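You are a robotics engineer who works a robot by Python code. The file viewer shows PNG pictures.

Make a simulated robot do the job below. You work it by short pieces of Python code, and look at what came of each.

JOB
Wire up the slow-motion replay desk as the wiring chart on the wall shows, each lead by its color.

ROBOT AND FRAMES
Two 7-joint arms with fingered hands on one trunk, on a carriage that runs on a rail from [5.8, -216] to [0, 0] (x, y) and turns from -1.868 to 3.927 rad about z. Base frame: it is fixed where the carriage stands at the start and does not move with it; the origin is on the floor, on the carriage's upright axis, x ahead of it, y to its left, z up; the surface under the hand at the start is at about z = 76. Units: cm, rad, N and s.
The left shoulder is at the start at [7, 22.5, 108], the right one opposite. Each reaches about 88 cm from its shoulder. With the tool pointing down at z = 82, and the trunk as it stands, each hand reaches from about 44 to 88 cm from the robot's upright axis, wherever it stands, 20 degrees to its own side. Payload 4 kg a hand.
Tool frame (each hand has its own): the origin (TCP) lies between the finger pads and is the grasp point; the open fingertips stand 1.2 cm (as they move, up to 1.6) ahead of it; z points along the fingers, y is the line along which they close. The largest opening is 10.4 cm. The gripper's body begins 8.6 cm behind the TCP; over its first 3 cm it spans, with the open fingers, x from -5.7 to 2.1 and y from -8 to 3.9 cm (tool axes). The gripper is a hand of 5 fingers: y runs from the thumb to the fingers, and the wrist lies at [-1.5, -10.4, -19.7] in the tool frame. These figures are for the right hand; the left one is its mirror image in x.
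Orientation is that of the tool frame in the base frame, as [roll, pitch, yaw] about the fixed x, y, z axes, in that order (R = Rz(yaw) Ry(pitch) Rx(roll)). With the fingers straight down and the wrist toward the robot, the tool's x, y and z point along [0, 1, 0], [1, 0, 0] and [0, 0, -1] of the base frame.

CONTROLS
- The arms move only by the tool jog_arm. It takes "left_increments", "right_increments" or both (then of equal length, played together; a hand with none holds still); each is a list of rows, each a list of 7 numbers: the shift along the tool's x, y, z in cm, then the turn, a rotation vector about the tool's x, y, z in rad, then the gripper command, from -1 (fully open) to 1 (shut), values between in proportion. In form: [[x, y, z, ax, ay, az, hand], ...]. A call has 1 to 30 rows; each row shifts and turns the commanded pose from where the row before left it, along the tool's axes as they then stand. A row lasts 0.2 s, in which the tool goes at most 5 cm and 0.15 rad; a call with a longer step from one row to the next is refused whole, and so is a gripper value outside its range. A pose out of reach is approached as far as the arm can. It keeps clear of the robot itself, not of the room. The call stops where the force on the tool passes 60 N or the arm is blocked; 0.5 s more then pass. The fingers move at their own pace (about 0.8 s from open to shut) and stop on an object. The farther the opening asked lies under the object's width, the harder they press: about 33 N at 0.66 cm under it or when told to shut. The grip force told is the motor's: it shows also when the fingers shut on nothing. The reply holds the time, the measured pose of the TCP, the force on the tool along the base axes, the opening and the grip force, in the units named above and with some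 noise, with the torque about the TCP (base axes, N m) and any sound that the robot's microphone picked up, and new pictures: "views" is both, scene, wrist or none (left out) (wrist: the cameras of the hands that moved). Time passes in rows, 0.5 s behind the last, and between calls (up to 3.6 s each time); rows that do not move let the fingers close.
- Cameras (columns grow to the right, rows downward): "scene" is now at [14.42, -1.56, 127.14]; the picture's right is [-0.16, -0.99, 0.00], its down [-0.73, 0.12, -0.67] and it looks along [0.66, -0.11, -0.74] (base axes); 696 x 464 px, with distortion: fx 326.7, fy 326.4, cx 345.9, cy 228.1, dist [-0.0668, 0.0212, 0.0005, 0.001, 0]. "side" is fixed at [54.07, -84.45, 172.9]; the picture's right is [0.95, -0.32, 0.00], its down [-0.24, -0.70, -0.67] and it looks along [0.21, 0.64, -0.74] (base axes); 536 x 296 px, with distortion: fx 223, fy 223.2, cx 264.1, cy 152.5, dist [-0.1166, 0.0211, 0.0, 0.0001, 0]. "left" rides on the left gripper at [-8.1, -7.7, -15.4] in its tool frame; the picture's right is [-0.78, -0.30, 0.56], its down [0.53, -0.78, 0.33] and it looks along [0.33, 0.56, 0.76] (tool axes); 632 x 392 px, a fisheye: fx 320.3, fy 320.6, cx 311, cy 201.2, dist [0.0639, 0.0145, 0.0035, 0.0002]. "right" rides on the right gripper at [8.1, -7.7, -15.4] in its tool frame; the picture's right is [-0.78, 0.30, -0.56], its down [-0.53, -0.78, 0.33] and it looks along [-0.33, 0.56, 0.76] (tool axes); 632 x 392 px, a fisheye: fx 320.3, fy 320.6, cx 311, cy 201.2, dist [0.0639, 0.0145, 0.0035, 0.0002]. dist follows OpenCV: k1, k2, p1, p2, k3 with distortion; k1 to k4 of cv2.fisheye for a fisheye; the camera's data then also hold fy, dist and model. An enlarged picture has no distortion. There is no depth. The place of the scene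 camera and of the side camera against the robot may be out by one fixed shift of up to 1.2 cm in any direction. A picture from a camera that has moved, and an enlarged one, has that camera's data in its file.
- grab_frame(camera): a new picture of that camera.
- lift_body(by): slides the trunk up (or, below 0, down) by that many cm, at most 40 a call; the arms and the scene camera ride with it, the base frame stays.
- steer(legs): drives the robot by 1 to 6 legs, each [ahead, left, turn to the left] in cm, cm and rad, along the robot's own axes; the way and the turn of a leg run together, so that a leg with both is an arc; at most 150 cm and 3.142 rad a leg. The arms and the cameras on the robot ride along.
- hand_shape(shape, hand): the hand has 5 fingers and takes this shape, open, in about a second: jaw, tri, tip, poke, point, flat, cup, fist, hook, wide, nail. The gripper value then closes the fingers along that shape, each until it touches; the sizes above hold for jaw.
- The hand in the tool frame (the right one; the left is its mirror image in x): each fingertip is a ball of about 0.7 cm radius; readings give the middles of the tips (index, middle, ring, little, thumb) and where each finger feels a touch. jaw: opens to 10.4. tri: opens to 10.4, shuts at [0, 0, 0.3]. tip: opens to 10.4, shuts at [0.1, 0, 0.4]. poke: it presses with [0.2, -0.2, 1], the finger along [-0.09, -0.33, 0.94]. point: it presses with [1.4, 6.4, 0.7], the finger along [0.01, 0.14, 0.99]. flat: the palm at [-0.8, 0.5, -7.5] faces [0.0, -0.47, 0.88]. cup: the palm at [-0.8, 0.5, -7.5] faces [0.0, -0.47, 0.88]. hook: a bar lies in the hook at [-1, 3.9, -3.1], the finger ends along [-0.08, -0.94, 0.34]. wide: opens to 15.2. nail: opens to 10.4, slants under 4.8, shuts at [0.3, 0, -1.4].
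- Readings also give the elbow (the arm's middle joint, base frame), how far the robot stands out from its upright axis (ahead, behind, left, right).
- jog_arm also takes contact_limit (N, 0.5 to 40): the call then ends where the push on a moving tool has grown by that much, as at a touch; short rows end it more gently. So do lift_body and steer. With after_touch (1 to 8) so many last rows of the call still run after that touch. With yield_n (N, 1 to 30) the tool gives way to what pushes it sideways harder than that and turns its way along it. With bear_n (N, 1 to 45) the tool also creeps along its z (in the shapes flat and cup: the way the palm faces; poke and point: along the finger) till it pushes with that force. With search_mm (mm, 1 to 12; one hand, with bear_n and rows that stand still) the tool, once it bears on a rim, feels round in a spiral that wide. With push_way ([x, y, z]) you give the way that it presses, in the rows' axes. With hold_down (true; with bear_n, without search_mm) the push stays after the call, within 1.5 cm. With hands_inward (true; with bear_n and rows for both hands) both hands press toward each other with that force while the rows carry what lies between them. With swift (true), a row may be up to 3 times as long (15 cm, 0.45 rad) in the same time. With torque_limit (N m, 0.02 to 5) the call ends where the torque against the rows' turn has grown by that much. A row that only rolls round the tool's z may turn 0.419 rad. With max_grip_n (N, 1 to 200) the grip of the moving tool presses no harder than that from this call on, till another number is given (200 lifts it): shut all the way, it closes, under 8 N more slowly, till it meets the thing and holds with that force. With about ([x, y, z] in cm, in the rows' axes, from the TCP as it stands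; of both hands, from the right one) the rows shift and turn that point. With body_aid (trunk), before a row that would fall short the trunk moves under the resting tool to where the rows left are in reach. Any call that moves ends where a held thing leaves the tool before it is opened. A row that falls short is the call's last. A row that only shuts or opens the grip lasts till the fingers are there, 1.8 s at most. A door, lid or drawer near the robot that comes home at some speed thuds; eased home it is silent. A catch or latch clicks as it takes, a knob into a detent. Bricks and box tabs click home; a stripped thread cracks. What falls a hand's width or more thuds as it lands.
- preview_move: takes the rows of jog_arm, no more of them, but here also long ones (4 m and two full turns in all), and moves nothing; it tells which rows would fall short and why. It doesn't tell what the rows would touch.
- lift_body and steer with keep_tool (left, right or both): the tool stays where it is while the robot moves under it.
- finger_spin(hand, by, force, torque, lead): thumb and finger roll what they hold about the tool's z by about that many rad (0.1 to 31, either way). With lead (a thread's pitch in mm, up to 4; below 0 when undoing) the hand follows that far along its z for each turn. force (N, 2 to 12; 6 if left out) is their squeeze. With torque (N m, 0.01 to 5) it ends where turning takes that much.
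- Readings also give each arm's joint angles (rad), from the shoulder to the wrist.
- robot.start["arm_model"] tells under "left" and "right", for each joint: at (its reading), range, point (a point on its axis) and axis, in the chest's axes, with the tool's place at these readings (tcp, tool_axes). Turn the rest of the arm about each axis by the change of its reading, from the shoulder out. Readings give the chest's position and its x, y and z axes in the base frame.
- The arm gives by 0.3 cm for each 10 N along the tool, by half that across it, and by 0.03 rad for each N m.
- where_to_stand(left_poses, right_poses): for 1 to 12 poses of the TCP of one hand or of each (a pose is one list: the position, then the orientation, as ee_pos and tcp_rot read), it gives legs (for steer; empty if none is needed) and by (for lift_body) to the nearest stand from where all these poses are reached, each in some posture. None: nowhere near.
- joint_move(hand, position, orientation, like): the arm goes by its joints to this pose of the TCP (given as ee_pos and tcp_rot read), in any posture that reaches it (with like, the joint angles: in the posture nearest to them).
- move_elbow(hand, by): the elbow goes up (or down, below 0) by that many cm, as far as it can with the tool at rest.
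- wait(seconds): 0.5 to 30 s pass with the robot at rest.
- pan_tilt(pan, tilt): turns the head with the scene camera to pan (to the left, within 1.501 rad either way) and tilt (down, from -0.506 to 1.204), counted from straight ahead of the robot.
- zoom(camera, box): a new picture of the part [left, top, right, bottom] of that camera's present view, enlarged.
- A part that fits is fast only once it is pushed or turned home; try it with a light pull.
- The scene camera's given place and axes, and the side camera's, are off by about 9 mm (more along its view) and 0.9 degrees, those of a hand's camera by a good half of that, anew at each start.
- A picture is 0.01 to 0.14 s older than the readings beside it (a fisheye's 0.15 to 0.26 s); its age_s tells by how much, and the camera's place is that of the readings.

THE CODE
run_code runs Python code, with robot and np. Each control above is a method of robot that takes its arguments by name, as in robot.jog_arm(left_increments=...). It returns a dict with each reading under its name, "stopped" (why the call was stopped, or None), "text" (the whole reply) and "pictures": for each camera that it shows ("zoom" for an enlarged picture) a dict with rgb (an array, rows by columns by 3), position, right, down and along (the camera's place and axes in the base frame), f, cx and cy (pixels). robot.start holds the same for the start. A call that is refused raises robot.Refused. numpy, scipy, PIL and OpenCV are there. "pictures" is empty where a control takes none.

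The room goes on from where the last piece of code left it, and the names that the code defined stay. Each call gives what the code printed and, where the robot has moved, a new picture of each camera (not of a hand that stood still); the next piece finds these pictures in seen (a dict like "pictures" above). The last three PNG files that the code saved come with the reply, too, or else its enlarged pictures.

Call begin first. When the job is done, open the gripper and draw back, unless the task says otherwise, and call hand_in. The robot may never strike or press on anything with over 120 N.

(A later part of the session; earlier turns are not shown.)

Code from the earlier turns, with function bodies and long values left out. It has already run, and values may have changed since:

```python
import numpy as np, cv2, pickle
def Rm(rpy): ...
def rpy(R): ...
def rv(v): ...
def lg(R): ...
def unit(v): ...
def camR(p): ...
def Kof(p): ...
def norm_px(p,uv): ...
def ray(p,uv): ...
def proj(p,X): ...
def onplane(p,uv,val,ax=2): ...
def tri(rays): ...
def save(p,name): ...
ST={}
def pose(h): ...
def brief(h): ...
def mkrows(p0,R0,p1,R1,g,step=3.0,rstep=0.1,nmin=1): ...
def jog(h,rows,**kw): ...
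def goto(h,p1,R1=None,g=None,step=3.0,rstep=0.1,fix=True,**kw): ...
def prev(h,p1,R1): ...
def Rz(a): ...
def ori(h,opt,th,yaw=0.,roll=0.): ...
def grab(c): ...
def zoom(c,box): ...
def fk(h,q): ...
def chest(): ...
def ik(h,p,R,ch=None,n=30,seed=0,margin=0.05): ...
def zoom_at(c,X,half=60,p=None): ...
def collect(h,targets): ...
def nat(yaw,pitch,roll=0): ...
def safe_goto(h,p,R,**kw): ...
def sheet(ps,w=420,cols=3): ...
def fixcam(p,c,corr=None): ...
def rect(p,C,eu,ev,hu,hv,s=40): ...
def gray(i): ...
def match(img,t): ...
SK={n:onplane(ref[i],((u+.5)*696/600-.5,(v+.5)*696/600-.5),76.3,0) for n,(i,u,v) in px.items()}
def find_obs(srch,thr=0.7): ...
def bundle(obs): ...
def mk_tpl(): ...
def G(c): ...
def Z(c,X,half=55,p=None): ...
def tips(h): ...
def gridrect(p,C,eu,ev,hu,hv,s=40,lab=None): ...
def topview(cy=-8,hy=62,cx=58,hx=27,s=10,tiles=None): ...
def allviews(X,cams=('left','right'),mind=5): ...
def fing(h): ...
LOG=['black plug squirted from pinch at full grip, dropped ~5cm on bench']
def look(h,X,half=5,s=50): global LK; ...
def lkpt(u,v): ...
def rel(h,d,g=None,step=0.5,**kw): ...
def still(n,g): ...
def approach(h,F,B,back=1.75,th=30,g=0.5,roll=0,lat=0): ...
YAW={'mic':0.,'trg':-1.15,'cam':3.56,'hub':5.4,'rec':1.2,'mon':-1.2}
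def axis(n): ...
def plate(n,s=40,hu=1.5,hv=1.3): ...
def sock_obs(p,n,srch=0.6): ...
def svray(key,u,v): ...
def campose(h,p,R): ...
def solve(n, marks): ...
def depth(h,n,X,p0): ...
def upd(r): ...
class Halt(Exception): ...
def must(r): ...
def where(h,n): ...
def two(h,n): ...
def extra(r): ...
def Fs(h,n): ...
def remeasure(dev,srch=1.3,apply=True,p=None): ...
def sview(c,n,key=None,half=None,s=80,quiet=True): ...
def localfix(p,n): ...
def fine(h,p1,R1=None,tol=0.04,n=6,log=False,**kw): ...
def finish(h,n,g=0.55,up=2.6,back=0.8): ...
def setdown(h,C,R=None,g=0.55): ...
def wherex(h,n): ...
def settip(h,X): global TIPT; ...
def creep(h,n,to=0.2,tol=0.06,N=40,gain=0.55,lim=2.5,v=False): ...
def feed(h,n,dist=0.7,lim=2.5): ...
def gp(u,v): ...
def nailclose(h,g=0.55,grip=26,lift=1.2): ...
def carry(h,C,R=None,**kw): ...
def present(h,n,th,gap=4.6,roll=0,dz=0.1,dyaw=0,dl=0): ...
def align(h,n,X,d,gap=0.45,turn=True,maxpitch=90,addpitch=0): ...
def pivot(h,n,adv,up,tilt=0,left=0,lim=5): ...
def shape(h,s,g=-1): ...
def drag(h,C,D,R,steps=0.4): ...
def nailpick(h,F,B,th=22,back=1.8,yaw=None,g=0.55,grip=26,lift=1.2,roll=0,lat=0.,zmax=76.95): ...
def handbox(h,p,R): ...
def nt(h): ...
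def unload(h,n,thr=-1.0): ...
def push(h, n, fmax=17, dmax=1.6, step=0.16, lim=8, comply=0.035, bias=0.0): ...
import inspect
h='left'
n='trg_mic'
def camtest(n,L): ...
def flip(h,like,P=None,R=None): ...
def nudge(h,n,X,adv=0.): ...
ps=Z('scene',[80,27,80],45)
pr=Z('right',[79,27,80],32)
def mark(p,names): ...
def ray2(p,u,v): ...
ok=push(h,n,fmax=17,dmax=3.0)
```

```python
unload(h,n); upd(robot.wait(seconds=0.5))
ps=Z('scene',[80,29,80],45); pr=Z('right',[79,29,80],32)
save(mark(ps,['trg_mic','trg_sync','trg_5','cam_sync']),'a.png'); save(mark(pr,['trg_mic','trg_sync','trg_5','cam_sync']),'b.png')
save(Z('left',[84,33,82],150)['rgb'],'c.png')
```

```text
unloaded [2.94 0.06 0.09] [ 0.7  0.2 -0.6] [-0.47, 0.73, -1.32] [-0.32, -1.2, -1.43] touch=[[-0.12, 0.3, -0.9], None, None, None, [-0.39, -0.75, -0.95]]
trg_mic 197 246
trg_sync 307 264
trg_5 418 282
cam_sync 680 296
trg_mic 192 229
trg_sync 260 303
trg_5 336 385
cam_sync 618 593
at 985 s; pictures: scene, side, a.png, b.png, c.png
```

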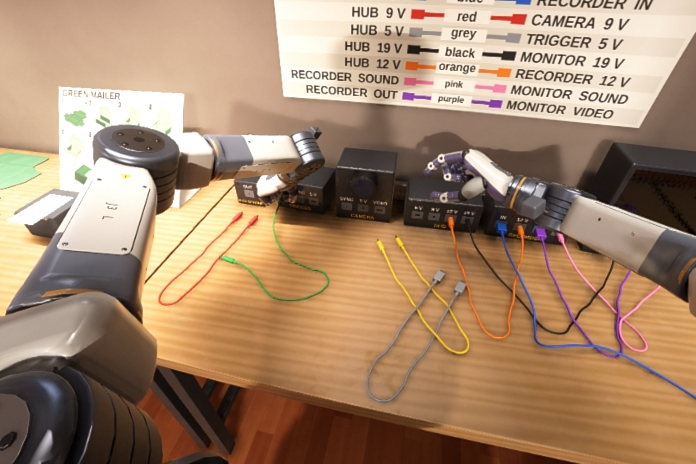

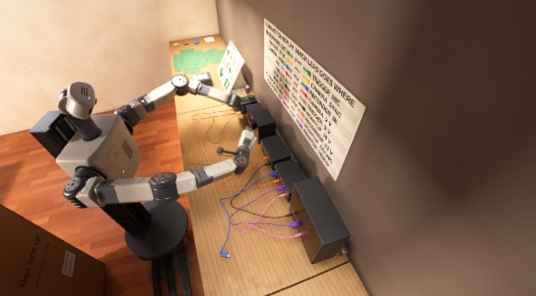

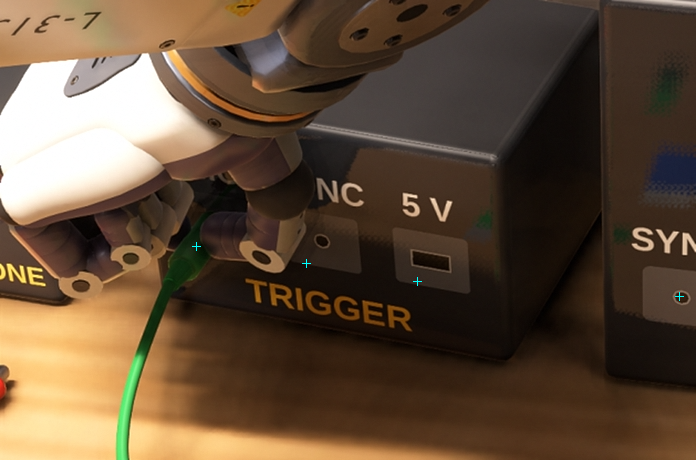

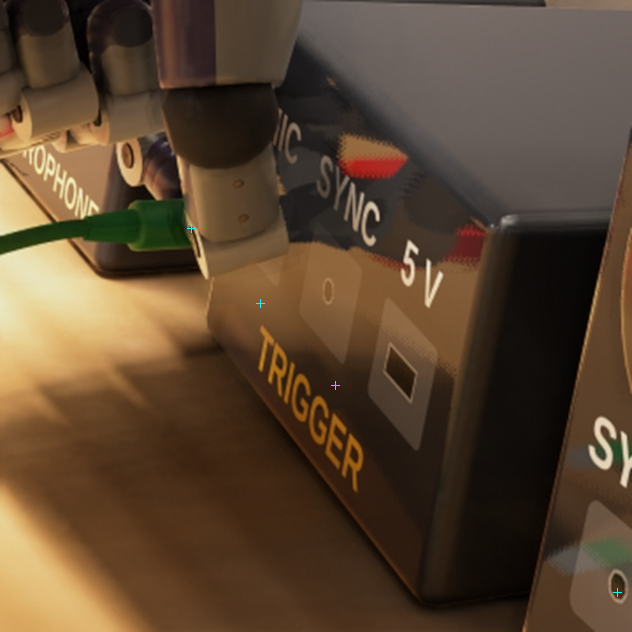

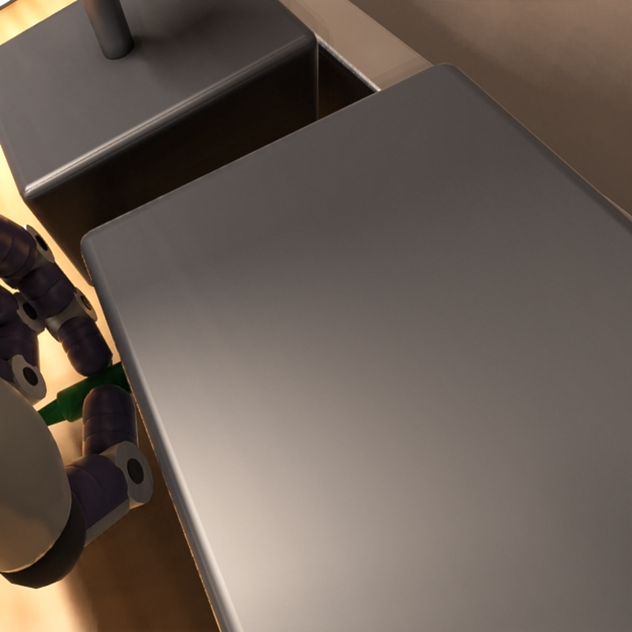

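```python
new={}
for k,(a1,a2) in {'trg_sync':((322-2,241-1),(328,291+5)),'trg_5':((431-2,261-1),(401,372+5))}.items():
    X,res=tri([ray2(ps,*a1),ray2(pr,*a2)]); print(k,np.round(X-SK[k],2),np.round(res,2)); new[k]=X
def movedev(dev,new):
    ks=list(new); A=np.array([SK[k][:2] for k in ks]); B=np.array([new[k][:2] for k in ks]); ang=0.
    if len(ks)>1:
        a0=A-A.mean(0);b0=B-B.mean(0); ang=np.arctan2((a0[:,0]*b0[:,1]-a0[:,1]*b0[:,0]).sum(),(a0*b0).sum())
    for k in SK:
        if k[:3]==dev: SK[k][:2]=Rz(ang)[:2,:2]@(SK[k][:2]-A.mean(0))+B.mean(0)
    YAW[dev]+=np.degrees(ang); print('turn',np.degrees(ang),YAW[dev])
movedev('trg',new)
p,R=pose(h); G0=p+R@nt(h); print('grip point',G0-SK[n])
jog(h,still(3,0.6)); print(brief(h),fing(h))
a,l=axis(n); R1=ori(h,'A',26,YAW['trg']); C=G0-a*0.7
must(goto(h,C-R1@nt(h),R1,g=0.6,step=0.3,rstep=0.03,fix=False,contact_limit=4)); upd(robot.wait(seconds=0.5))
two(h,n)
```

```text
trg_sync [ 1.52  0.09 -0.02] [0.01 0.01]
trg_5 [ 1.4   0.08 -0.03] [0.03 0.03]
turn -1.606040273122616 -2.7560402731226157
grip point [-1.761  0.394  0.745]
left p=[77.95 34.3  79.13] rpy=[-3.138  0.279  3.086] F=[0.0, -0.1, -0.1] w=2.03 g=0.0 stop=None [-0.37, 1.86, -1.25] [-0.38, -1.77, -1.46] touch=[]
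at 988 s; pictures: scene, left, side, a.png
```

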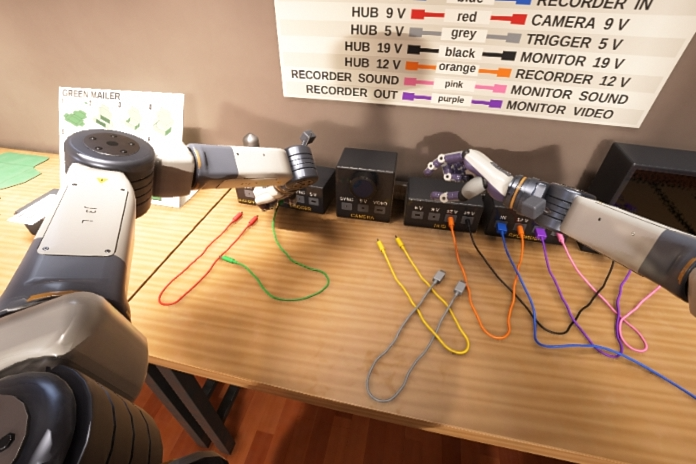

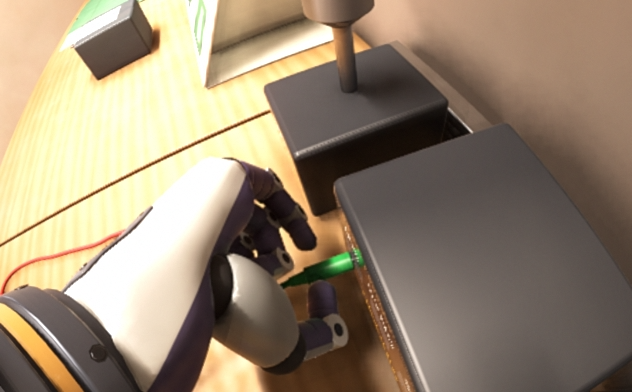

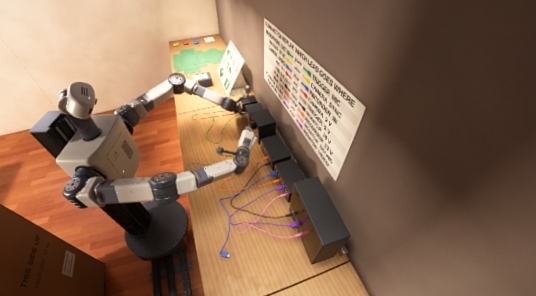

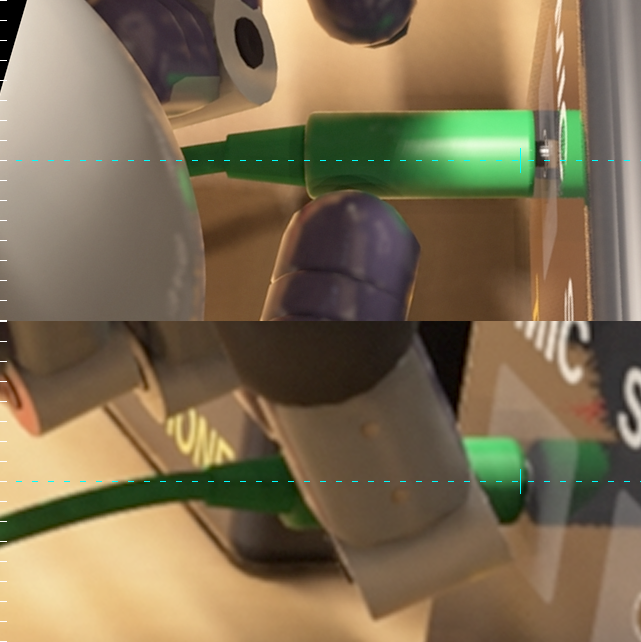

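```python
must(rel(h,a*0.35-l*0.15+[0,0,-0.78],step=0.2,contact_limit=4))
jog(h,still(8,1.0),max_grip_n=8); print(brief(h),fing(h))
jog(h,still(4,1.0),max_grip_n=26); print(brief(h),fing(h)); print(Fs(h,n))
p,R=pose(h); settip(h,SK[n]+a*1.2)
two(h,n)
```

```text
left p=[77.96 34.32 78.5 ] rpy=[3.141 0.453 3.094] F=[-0.2, 0.9, 0.6] w=0.69 g=3.8 stop=None [-0.3, 0.88, -1.37] [-0.27, -1.27, -1.46] touch=[[-0.29, 0.35, -1.36], None, None, None, [-0.28, -0.69, -1.61]]
left p=[77.93 34.23 78.43] rpy=[3.138 0.453 3.093] F=[-1.6, 1.7, -0.2] w=0.51 g=12.9 stop=None [-0.44, 0.86, -1.34] [-0.3, -1.21, -1.57] touch=[[-0.43, 0.42, -1.41], None, None, None, [-0.29, -0.66, -1.59]]
[-1.7  1.6 -0.2]
at 993 s; pictures: scene, left, side, a.png
```

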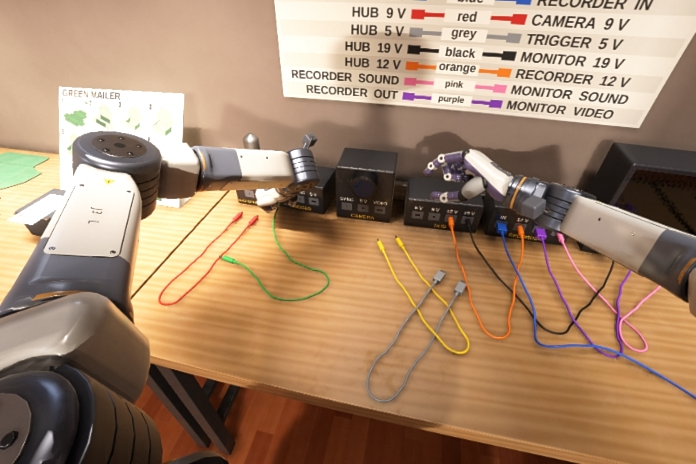

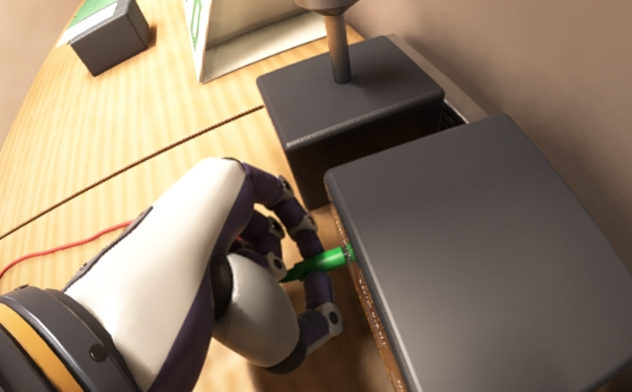

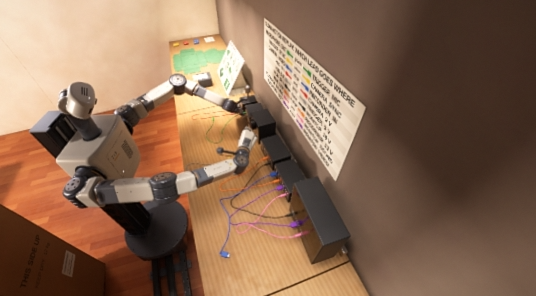

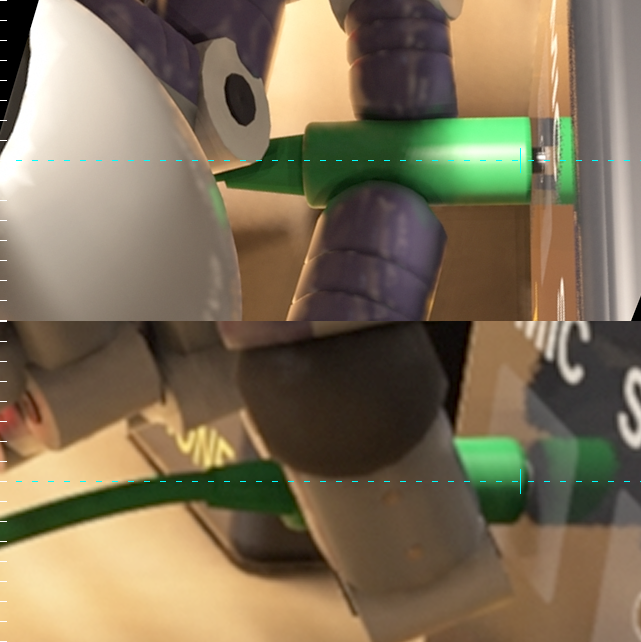

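```python
ok=push(h,n,fmax=17,dmax=2.1); print(ok); two(h,n)
```

```text
[1.35 0.17 0.03] [-2.  1.  0.] 0.48 25.5 -0.18 
   [1.4  0.18 0.06] [-6.   0.7  0.5] 0.48 25.7 -0.18 
   [1.37 0.1  0.01] [-8.3  0.6  0. ] 0.48 25.7 -0.18 
   [1.62 0.1  0.04] [-9.3  1.3  0.8] 0.49 26.5 -0.18 heard: snap
True
at 999 s; pictures: scene, side, a.png
```

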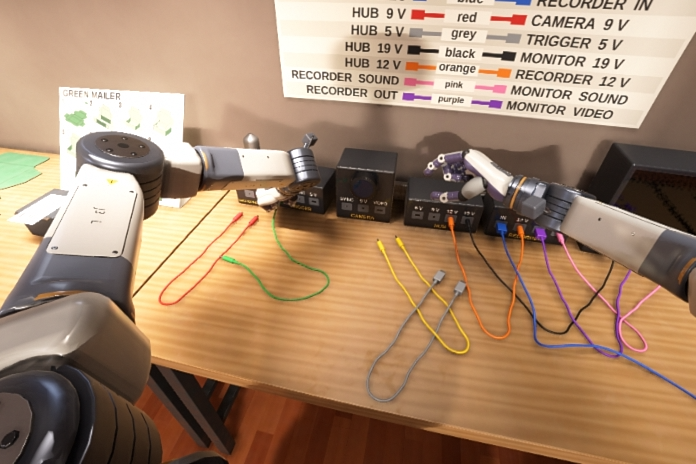

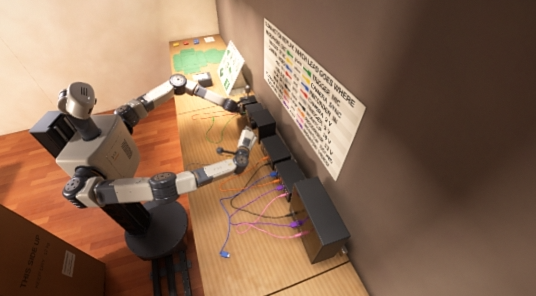

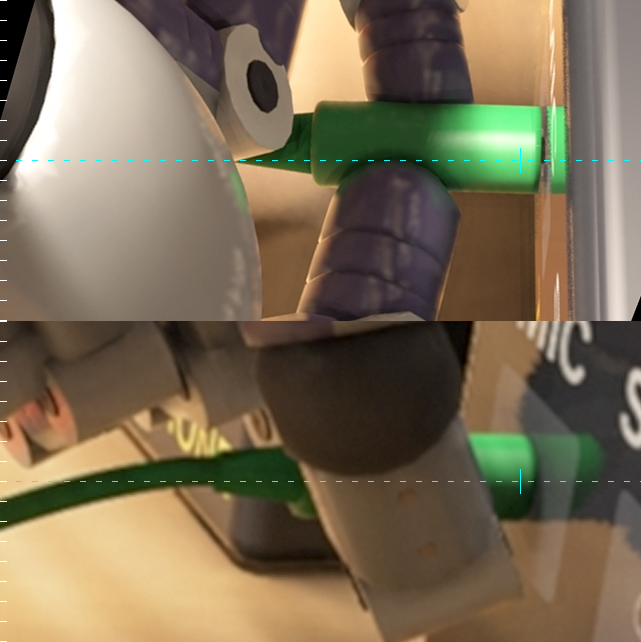

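```python
finish(h,n,g=0.55,back=1.2,up=3.0)
LOG[-1]='trigger box slid back ~1.6 cm to the rail and turned ~1.6 deg while plugging'
SIDE=lambda y: safe_goto('right',[70,y,95],nat(62,52,22),step=2,fix=False)
print(safe_goto('right',[58,-32,101],nat(55,48,18),step=2.5,fix=False))
must(goto(h,[68,31,86],ori(h,'A',24,10),step=1.5,fix=False))
print(prev(h,[66.5,4.5,82.6],ori(h,'A',24,24))['text'])
print(safe_goto(h,[65,12,85],ori(h,'A',24,22),step=2,fix=False))
print(safe_goto(h,[66.8,4,82.6],ori(h,'A',24,24),step=1.5,fix=False))
upd(robot.wait(seconds=0.5))
save(look(h,[71.3,4.5,76.7],7,40),'a.png'); print(brief(h),ST['left_joint angles'])
```

```text
pull test [ 1.28 -0.03 -0.11] [4.1 0.2 0.6] 
left p=[77.96 34.3  78.46] rpy=[3.138 0.454 3.092] F=[-0.2, 0.9, 1.5] w=2.35 g=0.0 stop=None
True
every row is in reach
left fingertips at the last pose, as now bent (base frame): [[65.4, 6.2, 83.9], [64.1, 3.1, 86.6], [62.5, 2.1, 86.7], [61.4, 1.5, 86.8], [66.8, 2.5, 84.1]]
True
True
left p=[66.88  3.98 82.53] rpy=[-3.135  0.415 -2.724] F=[-0.1, 0.1, 0.3] w=2.35 g=0.0 stop=None [1.768, 0.29, -2.087, 1.194, -1.585, 1.874, 0.094]
at 1021 s; pictures: scene, right, left, side, a.png
```

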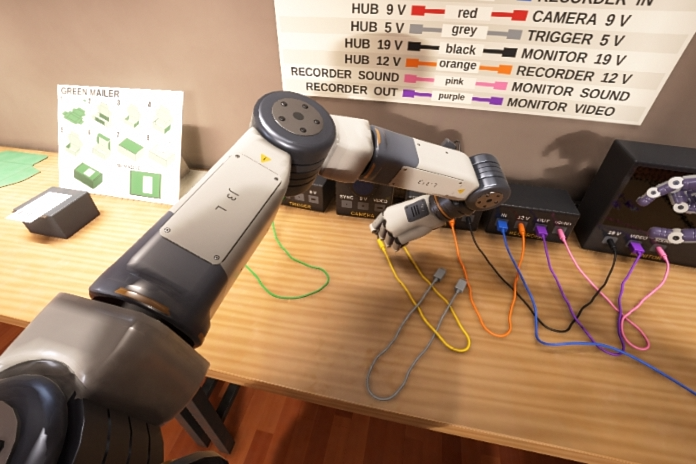

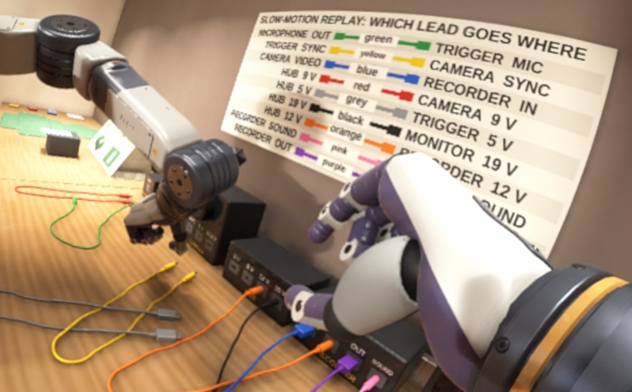

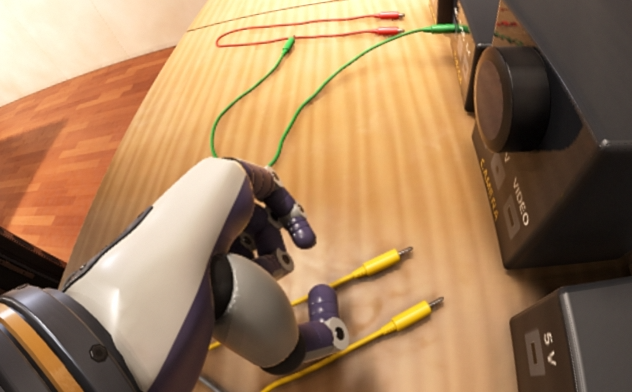

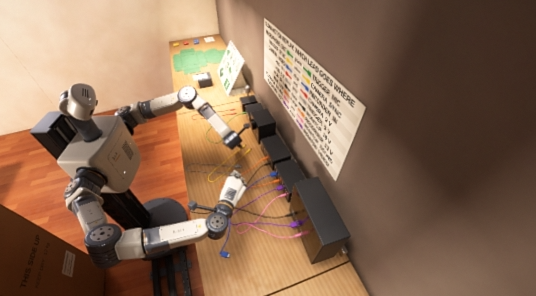

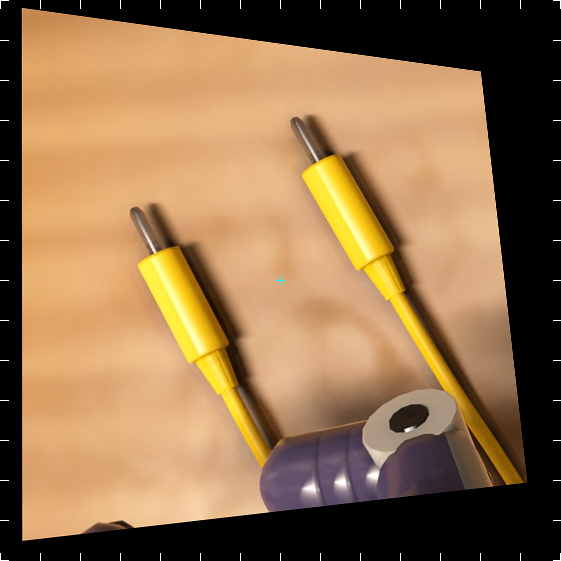

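```python
def sweepdown(h,F,B,th=24,back=2.05,yaw=None,g=0.55,lat=0.55,sweep=0.75):
    s=1 if h=='left' else -1
    d=unit((F-B)*[1,1,0]); y0=np.degrees(np.arctan2(d[1],d[0])); yaw=y0 if yaw is None else yaw
    lf=s*np.array([-d[1],d[0],0]); R=ori(h,'A',th,yaw,0); C=F-d*back+lat*lf; C[2]=77.55; P=C-R@nt(h)
    p,R0=pose(h); must(jog(h,mkrows(p,R0,P+[0,0,2.2],R,g))); must(jog(h,mkrows(P+[0,0,2.2],R,P,R,g,0.5),contact_limit=3))
    if np.linalg.norm(pose(h)[0]-P)>0.45: raise Halt('short of pick pose '+str(pose(h)[0]-P))
    rel(h,[0,0,-0.2],contact_limit=2.5); rel(h,lf*sweep,step=0.15,contact_limit=4)
    rel(h,[0,0,-0.9],step=0.12,contact_limit=2.5); jog(h,still(4,g),bear_n=3,push_way=list(R.T@[0,0,-1.]))
    print('yaw',round(y0,1),np.array(tips(h))[[0,4],2],fing(h))
def gp(h): p,R=pose(h); return p+R@nt(h)
def zg(h,half=80):
    p,R=pose(h); save(Z(h,gp(h)+R@np.array([-0.8 if h=='left' else 0.8,0,0.3]),half)['rgb'],'a.png')
F=lkpt(158,256); B=lkpt(209,353); print(F,B)
sweepdown(h,F,B,back=2.15); zg(h,90)
```

```text
[71.9   7.55 76.7 ] [69.475  6.275 76.7  ]
yaw 27.7 [76.602 76.785] [-0.21, 1.89, -1.32] [-0.24, -1.9, -1.51] touch=[[0.3, 1.76, -0.8], None, None, None, [0.18, -2.1, -0.78]]
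at 1029 s; pictures: scene, left, side, a.png
```

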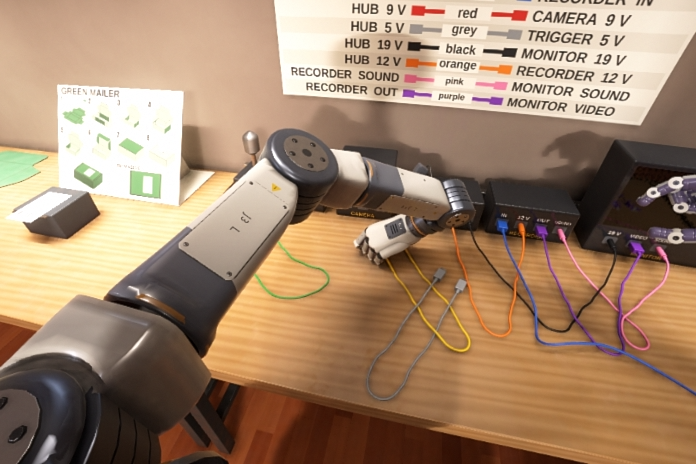

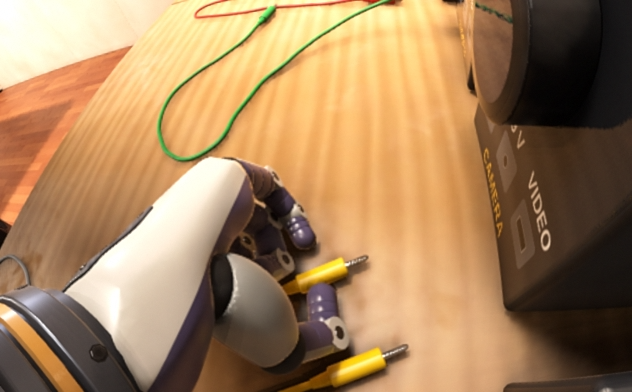

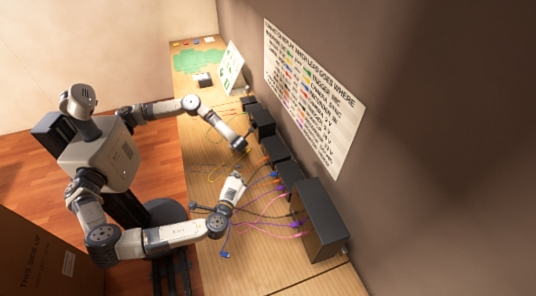

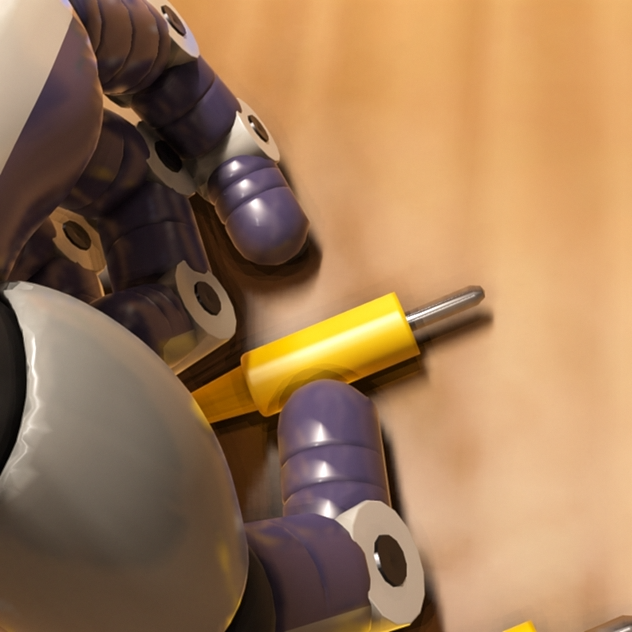

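```python
nailclose(h); zg(h)
```

```text
left p=[69.63  7.93 75.3 ] rpy=[ 3.139  0.421 -2.653] F=[0.4, 0.4, 3.3] w=0.62 g=5.7 stop=None [-0.43, 0.92, -1.35] [-0.3, -1.27, -1.58] touch=[[-0.14, 0.58, -1.09], None, None, None, [-0.16, -0.7, -1.46]]
left p=[69.5   7.95 76.25] rpy=[ 3.139  0.421 -2.653] F=[0.0, 0.2, 0.7] w=0.49 g=12.2 stop=None [-0.33, 0.8, -1.36] [-0.35, -1.17, -1.56] touch=[[-0.25, 0.34, -1.11], None, None, None, [-0.28, -0.62, -1.24]]
at 1034 s; pictures: scene, left, side, a.png
```

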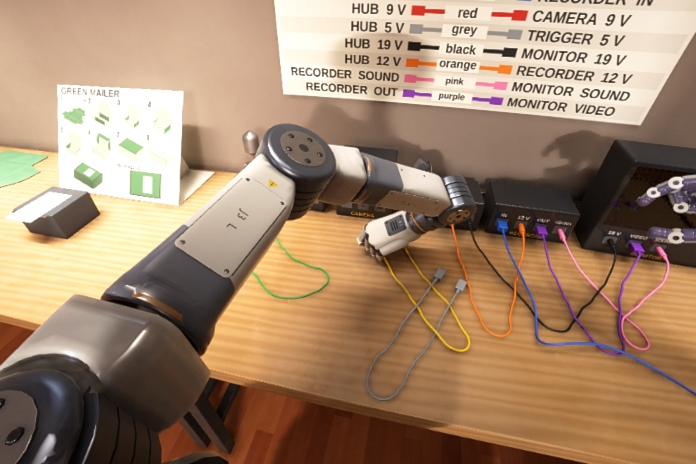

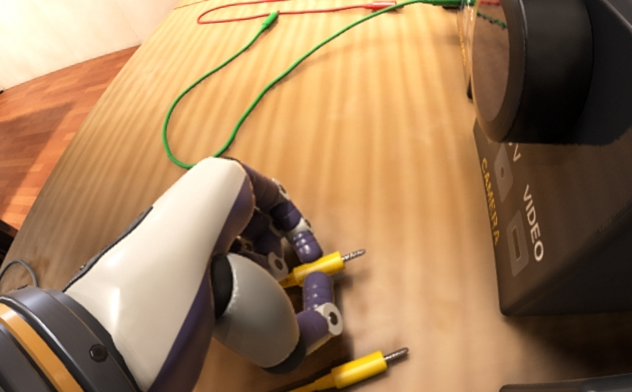

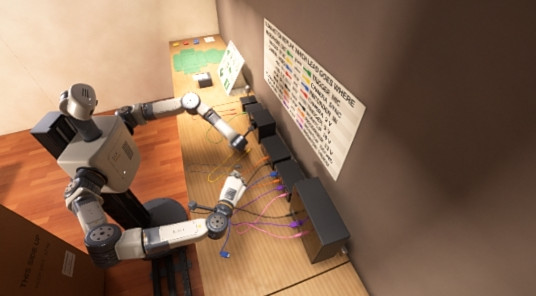

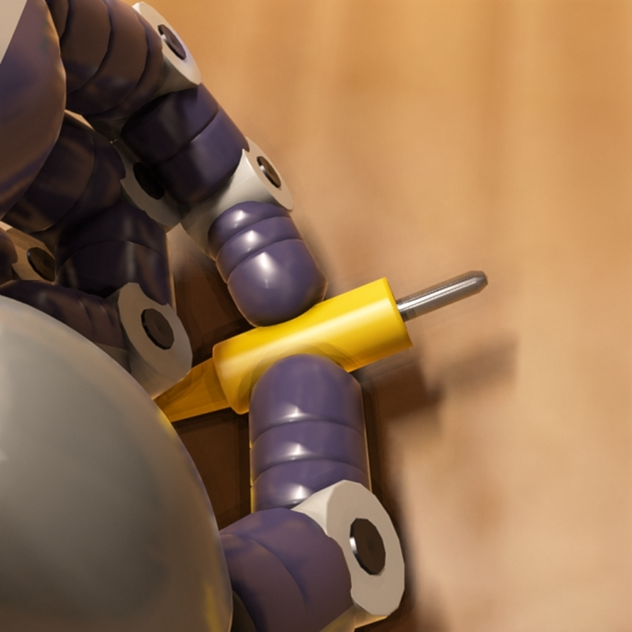

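```python
carry(h,[68,9,80.5]); carry(h,[68,20,81],ori(h,'A',25,20)); print(brief(h),fing(h))
carry(h,[71,28.5,82],ori(h,'A',27,5,6)); print(brief(h),fing(h))
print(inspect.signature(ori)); print(np.round(ori(h,'A',27,0,12),2))
```

```text
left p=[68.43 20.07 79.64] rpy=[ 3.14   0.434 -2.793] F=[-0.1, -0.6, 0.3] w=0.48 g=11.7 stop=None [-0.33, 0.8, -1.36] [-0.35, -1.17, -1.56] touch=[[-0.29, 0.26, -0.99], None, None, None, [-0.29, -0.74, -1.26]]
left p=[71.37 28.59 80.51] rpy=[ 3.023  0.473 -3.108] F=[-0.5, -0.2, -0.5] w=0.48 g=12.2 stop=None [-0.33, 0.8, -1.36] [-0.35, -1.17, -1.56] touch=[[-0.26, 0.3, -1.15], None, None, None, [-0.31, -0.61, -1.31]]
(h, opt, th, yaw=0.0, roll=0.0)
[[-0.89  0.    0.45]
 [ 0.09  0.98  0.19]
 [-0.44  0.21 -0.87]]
at 1039 s; pictures: scene, left, side
```

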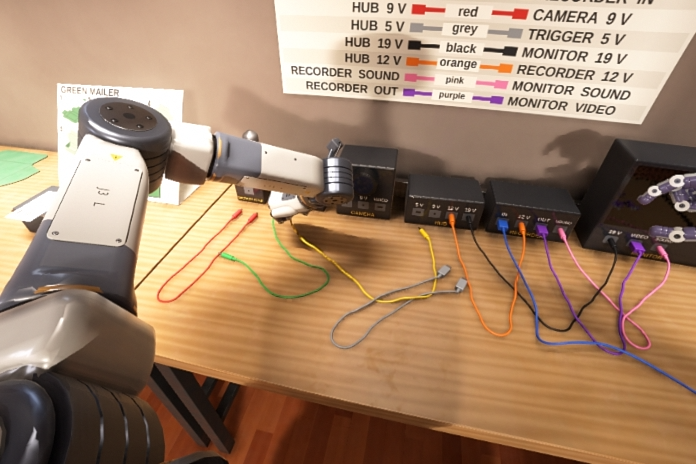

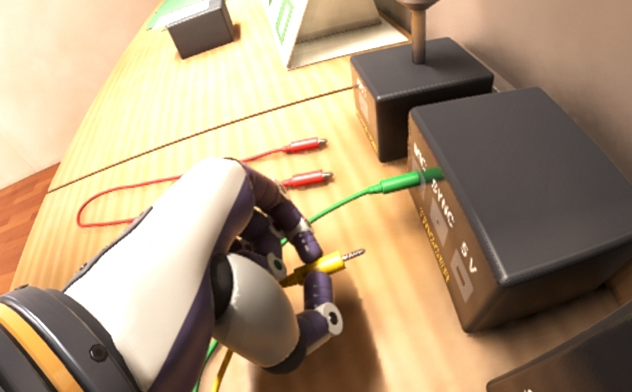

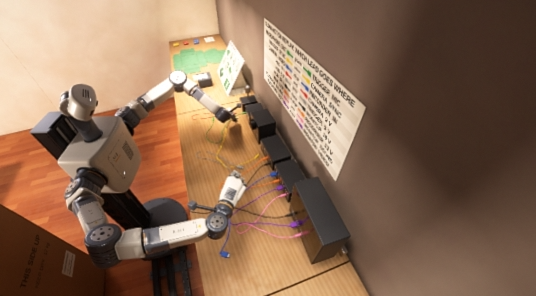

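```python
n='trg_sync'
remeasure('trg',apply=False)
present(h,n,26,gap=4.6,roll=10,dz=0.5)
print(safe_goto('right',[64,-16,98],nat(60,50,20),step=2.5,fix=False)); print(SIDE(-6))
upd(robot.wait(seconds=0.5)); two(h,n)
```

```text
trg not seen
left p=[75.23 30.34 79.03] rpy=[2.951 0.439 3.008] F=[-0.2, -0.5, 0.2] w=0.47 g=11.7 stop=None [-0.33, 0.8, -1.36] [-0.35, -1.17, -1.56] touch=[[-0.47, 0.26, -1.07], None, None, None, [-0.28, -0.7, -1.32]]
True
True
at 1045 s; pictures: scene, right, left, side, a.png
```

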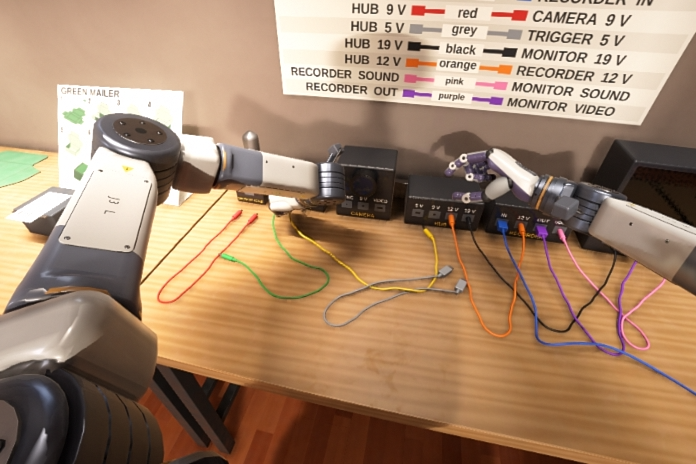

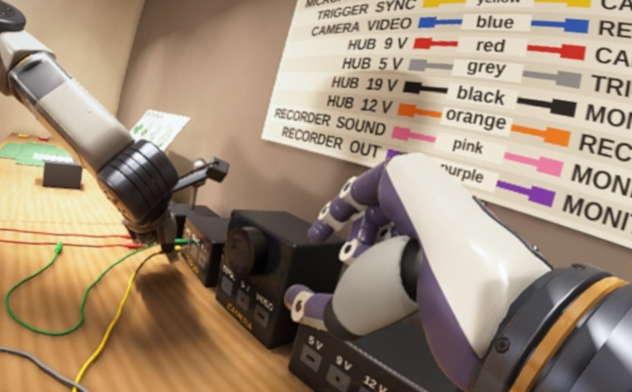

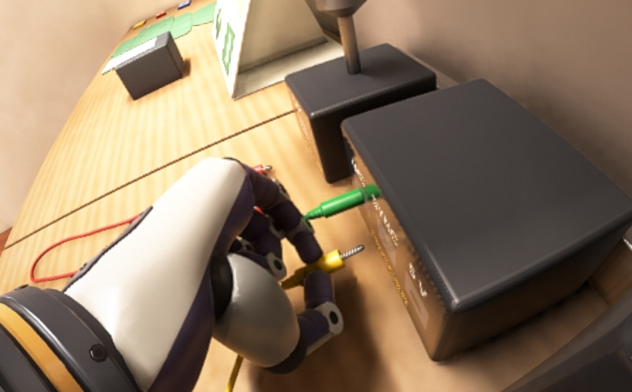

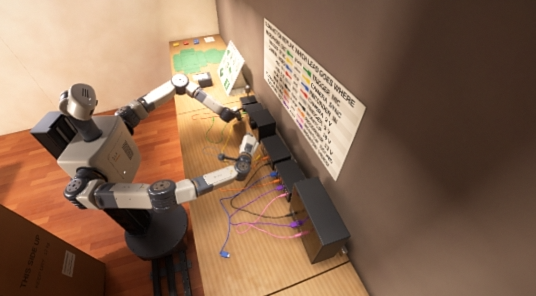

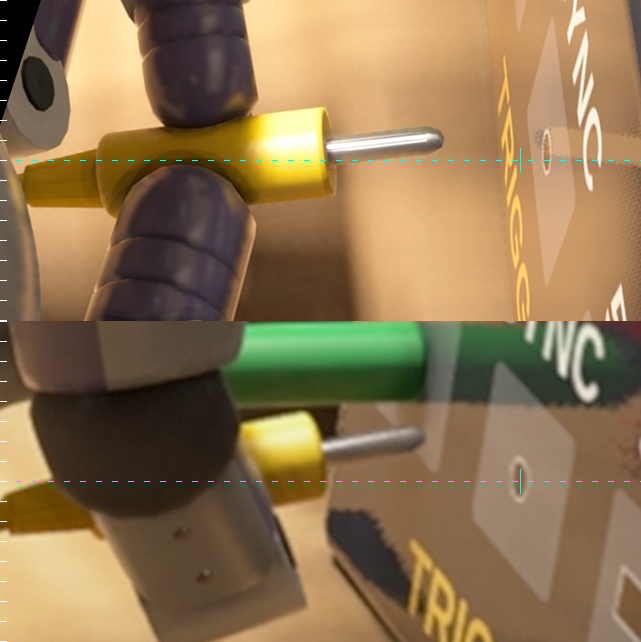

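```python
X,d=solve(n,{'left':((547,152),(444,137),(102,175)),'right':((520,159),(426,114),(10,191))})
align(h,n,X,d,gap=0.55,maxpitch=8); upd(robot.wait(seconds=0.5))
two(h,n)
```

```text
tip along -1.36 left -0.24 up 0.71 | yaw -0.0 pitch 11.7 res [0. 0.]
[-0.61 -0.05  0.09] left p=[75.8  30.59 78.83] rpy=[2.963 0.305 3.015] F=[0.8, 0.2, 0.6] w=0.46 g=11.8 stop=None
at 1051 s; pictures: scene, left, side, a.png
```

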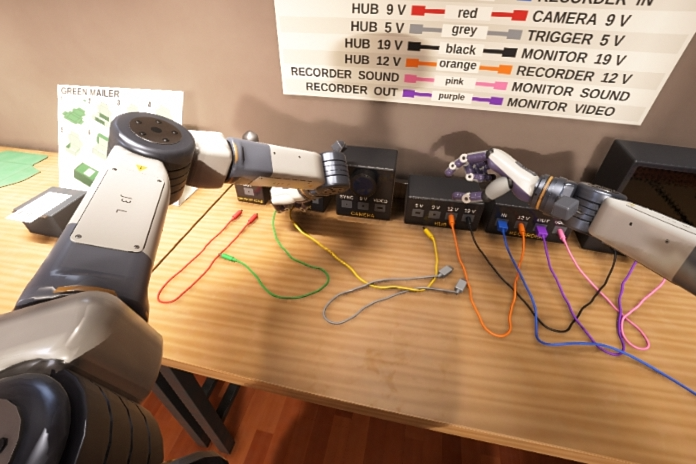

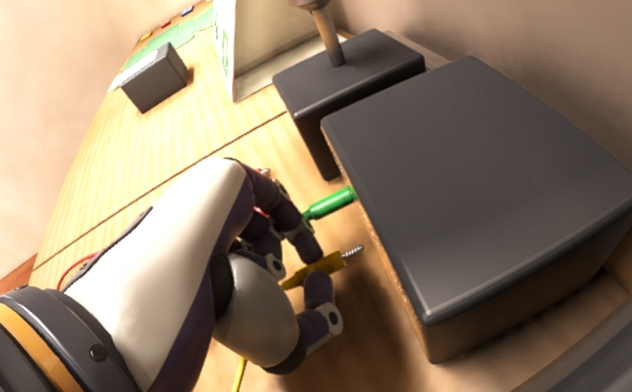

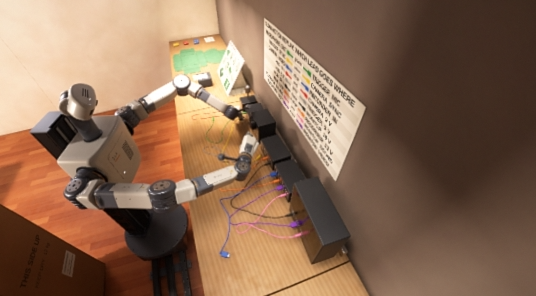

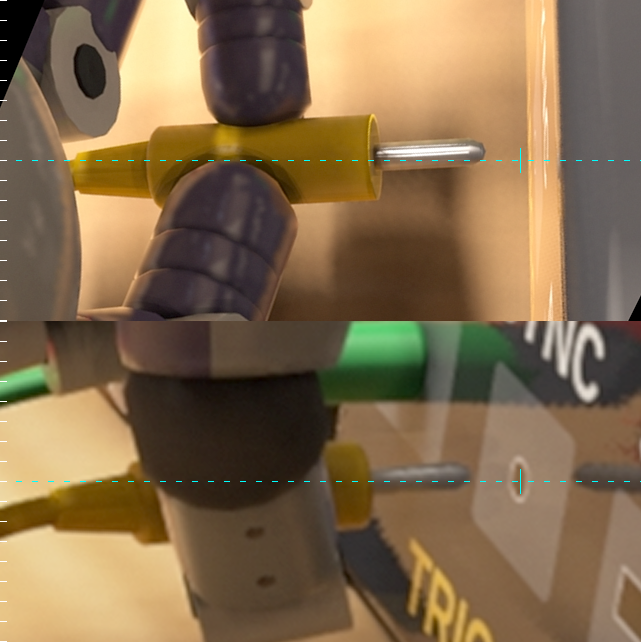

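```python
X,d=solve(n,{'left':((542,152),(486,150),(150,169)),'right':((520,159),(470,153),(55,185))})
nudge(h,n,X,0.25); feed(h,n,0.85); upd(robot.wait(seconds=0.5)); two(h,n)
```

```text
tip along -0.68 left -0.03 up 0.09 | yaw 1.0 pitch 4.4 res [0.02 0.02]
feed [ 0.27  0.19 -0.01] [-0.1  1.5 -0.1] 0.37 16.4 stopped in row 13 (left hand): the force on the tool changed by as much as was asked; the
at 1060 s; pictures: scene, left, side, a.png
```

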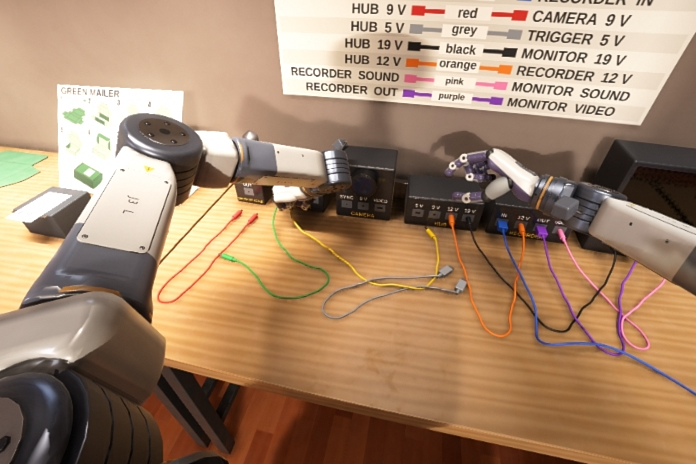

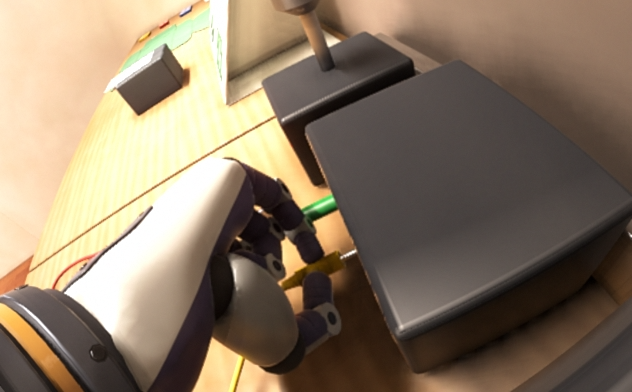

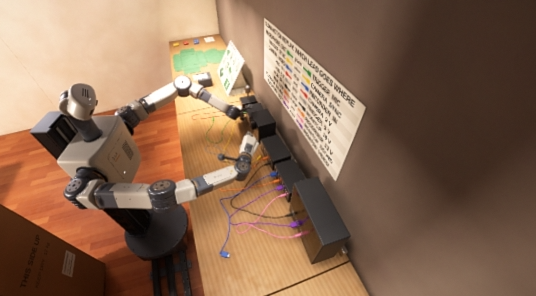

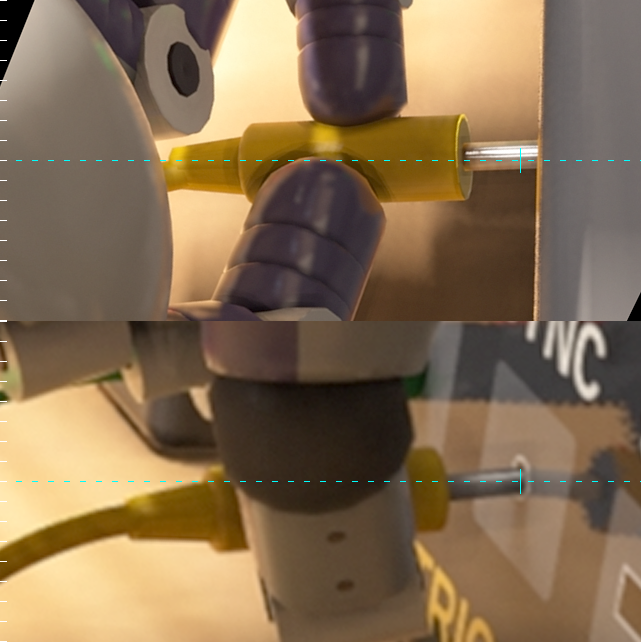

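```python
rel(h,[0,0,0.2],step=0.1)
ok=push(h,n,fmax=15,dmax=1.9); print(ok); upd(robot.wait(seconds=0.5)); two(h,n)
```

```text
[0.62 0.12 0.06] [-2.4  0.2 -0.2] 0.33 26.5 -0.18 
   [0.57 0.05 0.07] [-3.5  0.7 -0.2] 0.33 25.9 -0.18 
   [ 0.74 -0.03  0.11] [-4.5  0.7  0.6] 0.33 25.6 -0.18 
   [0.8  0.11 0.14] [-7.1  0.9  0.6] 0.32 25.6 -0.18 
   [0.8  0.13 0.13] [-8.4  1.6  0.9] 0.34 26.4 -0.18 
   [1.08 0.06 0.06] [-12.5  -1.1   1. ] 0.38 25.6 -0.18 
   [ 1.09 -0.02  0.13] [-14.8  -1.4   0.7] 0.38 26.2 -0.18 
   [ 1.24 -0.06  0.13] [-14.5  -0.9   0.9] 0.38 26.1 -0.27 
   [1.41 0.01 0.13] [-12.5  -2.1   1.2] 0.38 26.0 -0.27 
   [ 1.66 -0.06  0.08] [-11.7  -1.3   1.2] 0.38 26.4 -0.27 heard: snap
True
at 1075 s; pictures: scene, left, side, a.png
```

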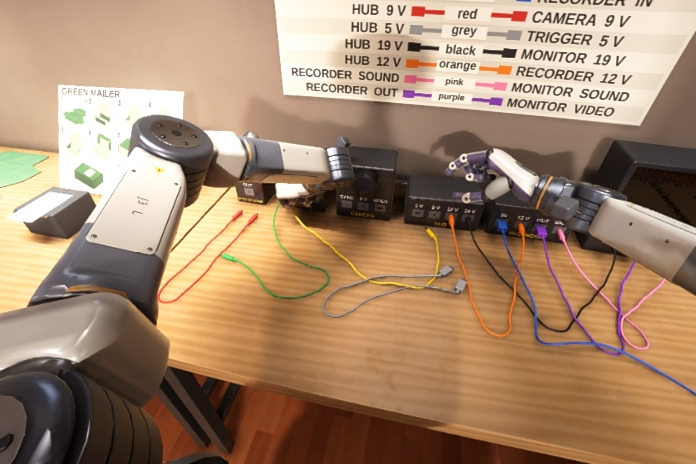

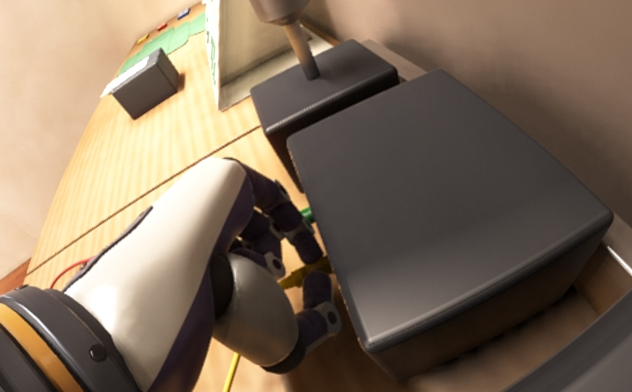

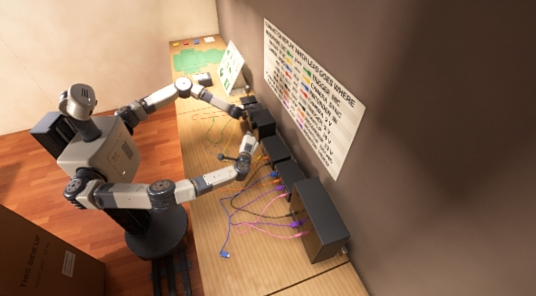

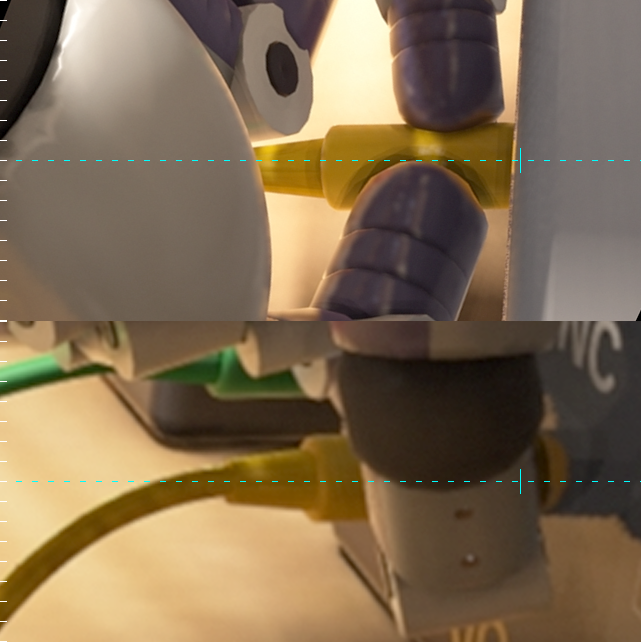

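```python
finish(h,n,g=0.6,back=1.5,up=3.0)
print(safe_goto('right',[58,-34,102],nat(55,48,18),step=2.5,fix=False))
must(goto(h,[68,30,88],ori(h,'A',24,5),step=1.5,fix=False))
print(safe_goto(h,[60,46,92],ori(h,'A',24,10),step=2.5,fix=False))
upd(robot.wait(seconds=0.5))
save(topview(cy=5,hy=40,cx=60,hx=24,s=13,tiles=[[60,-8,76],[58,15,76],[70,25,76]]),'a.png')
save(Z('scene',[62,-3,76],62)['rgb'],'b.png')
save(Z('scene',[79,30,80],50)['rgb'],'c.png')
```

```text
pull test [ 1.43 -0.06  0.17] [ 5.1 -1.6  1.9] 
left p=[77.91 30.49 78.93] rpy=[2.959 0.307 3.013] F=[-0.1, -0.1, -0.5] w=2.08 g=0.0 stop=None
True
True
at 1093 s; pictures: scene, right, left, side, a.png, b.png, c.png
```

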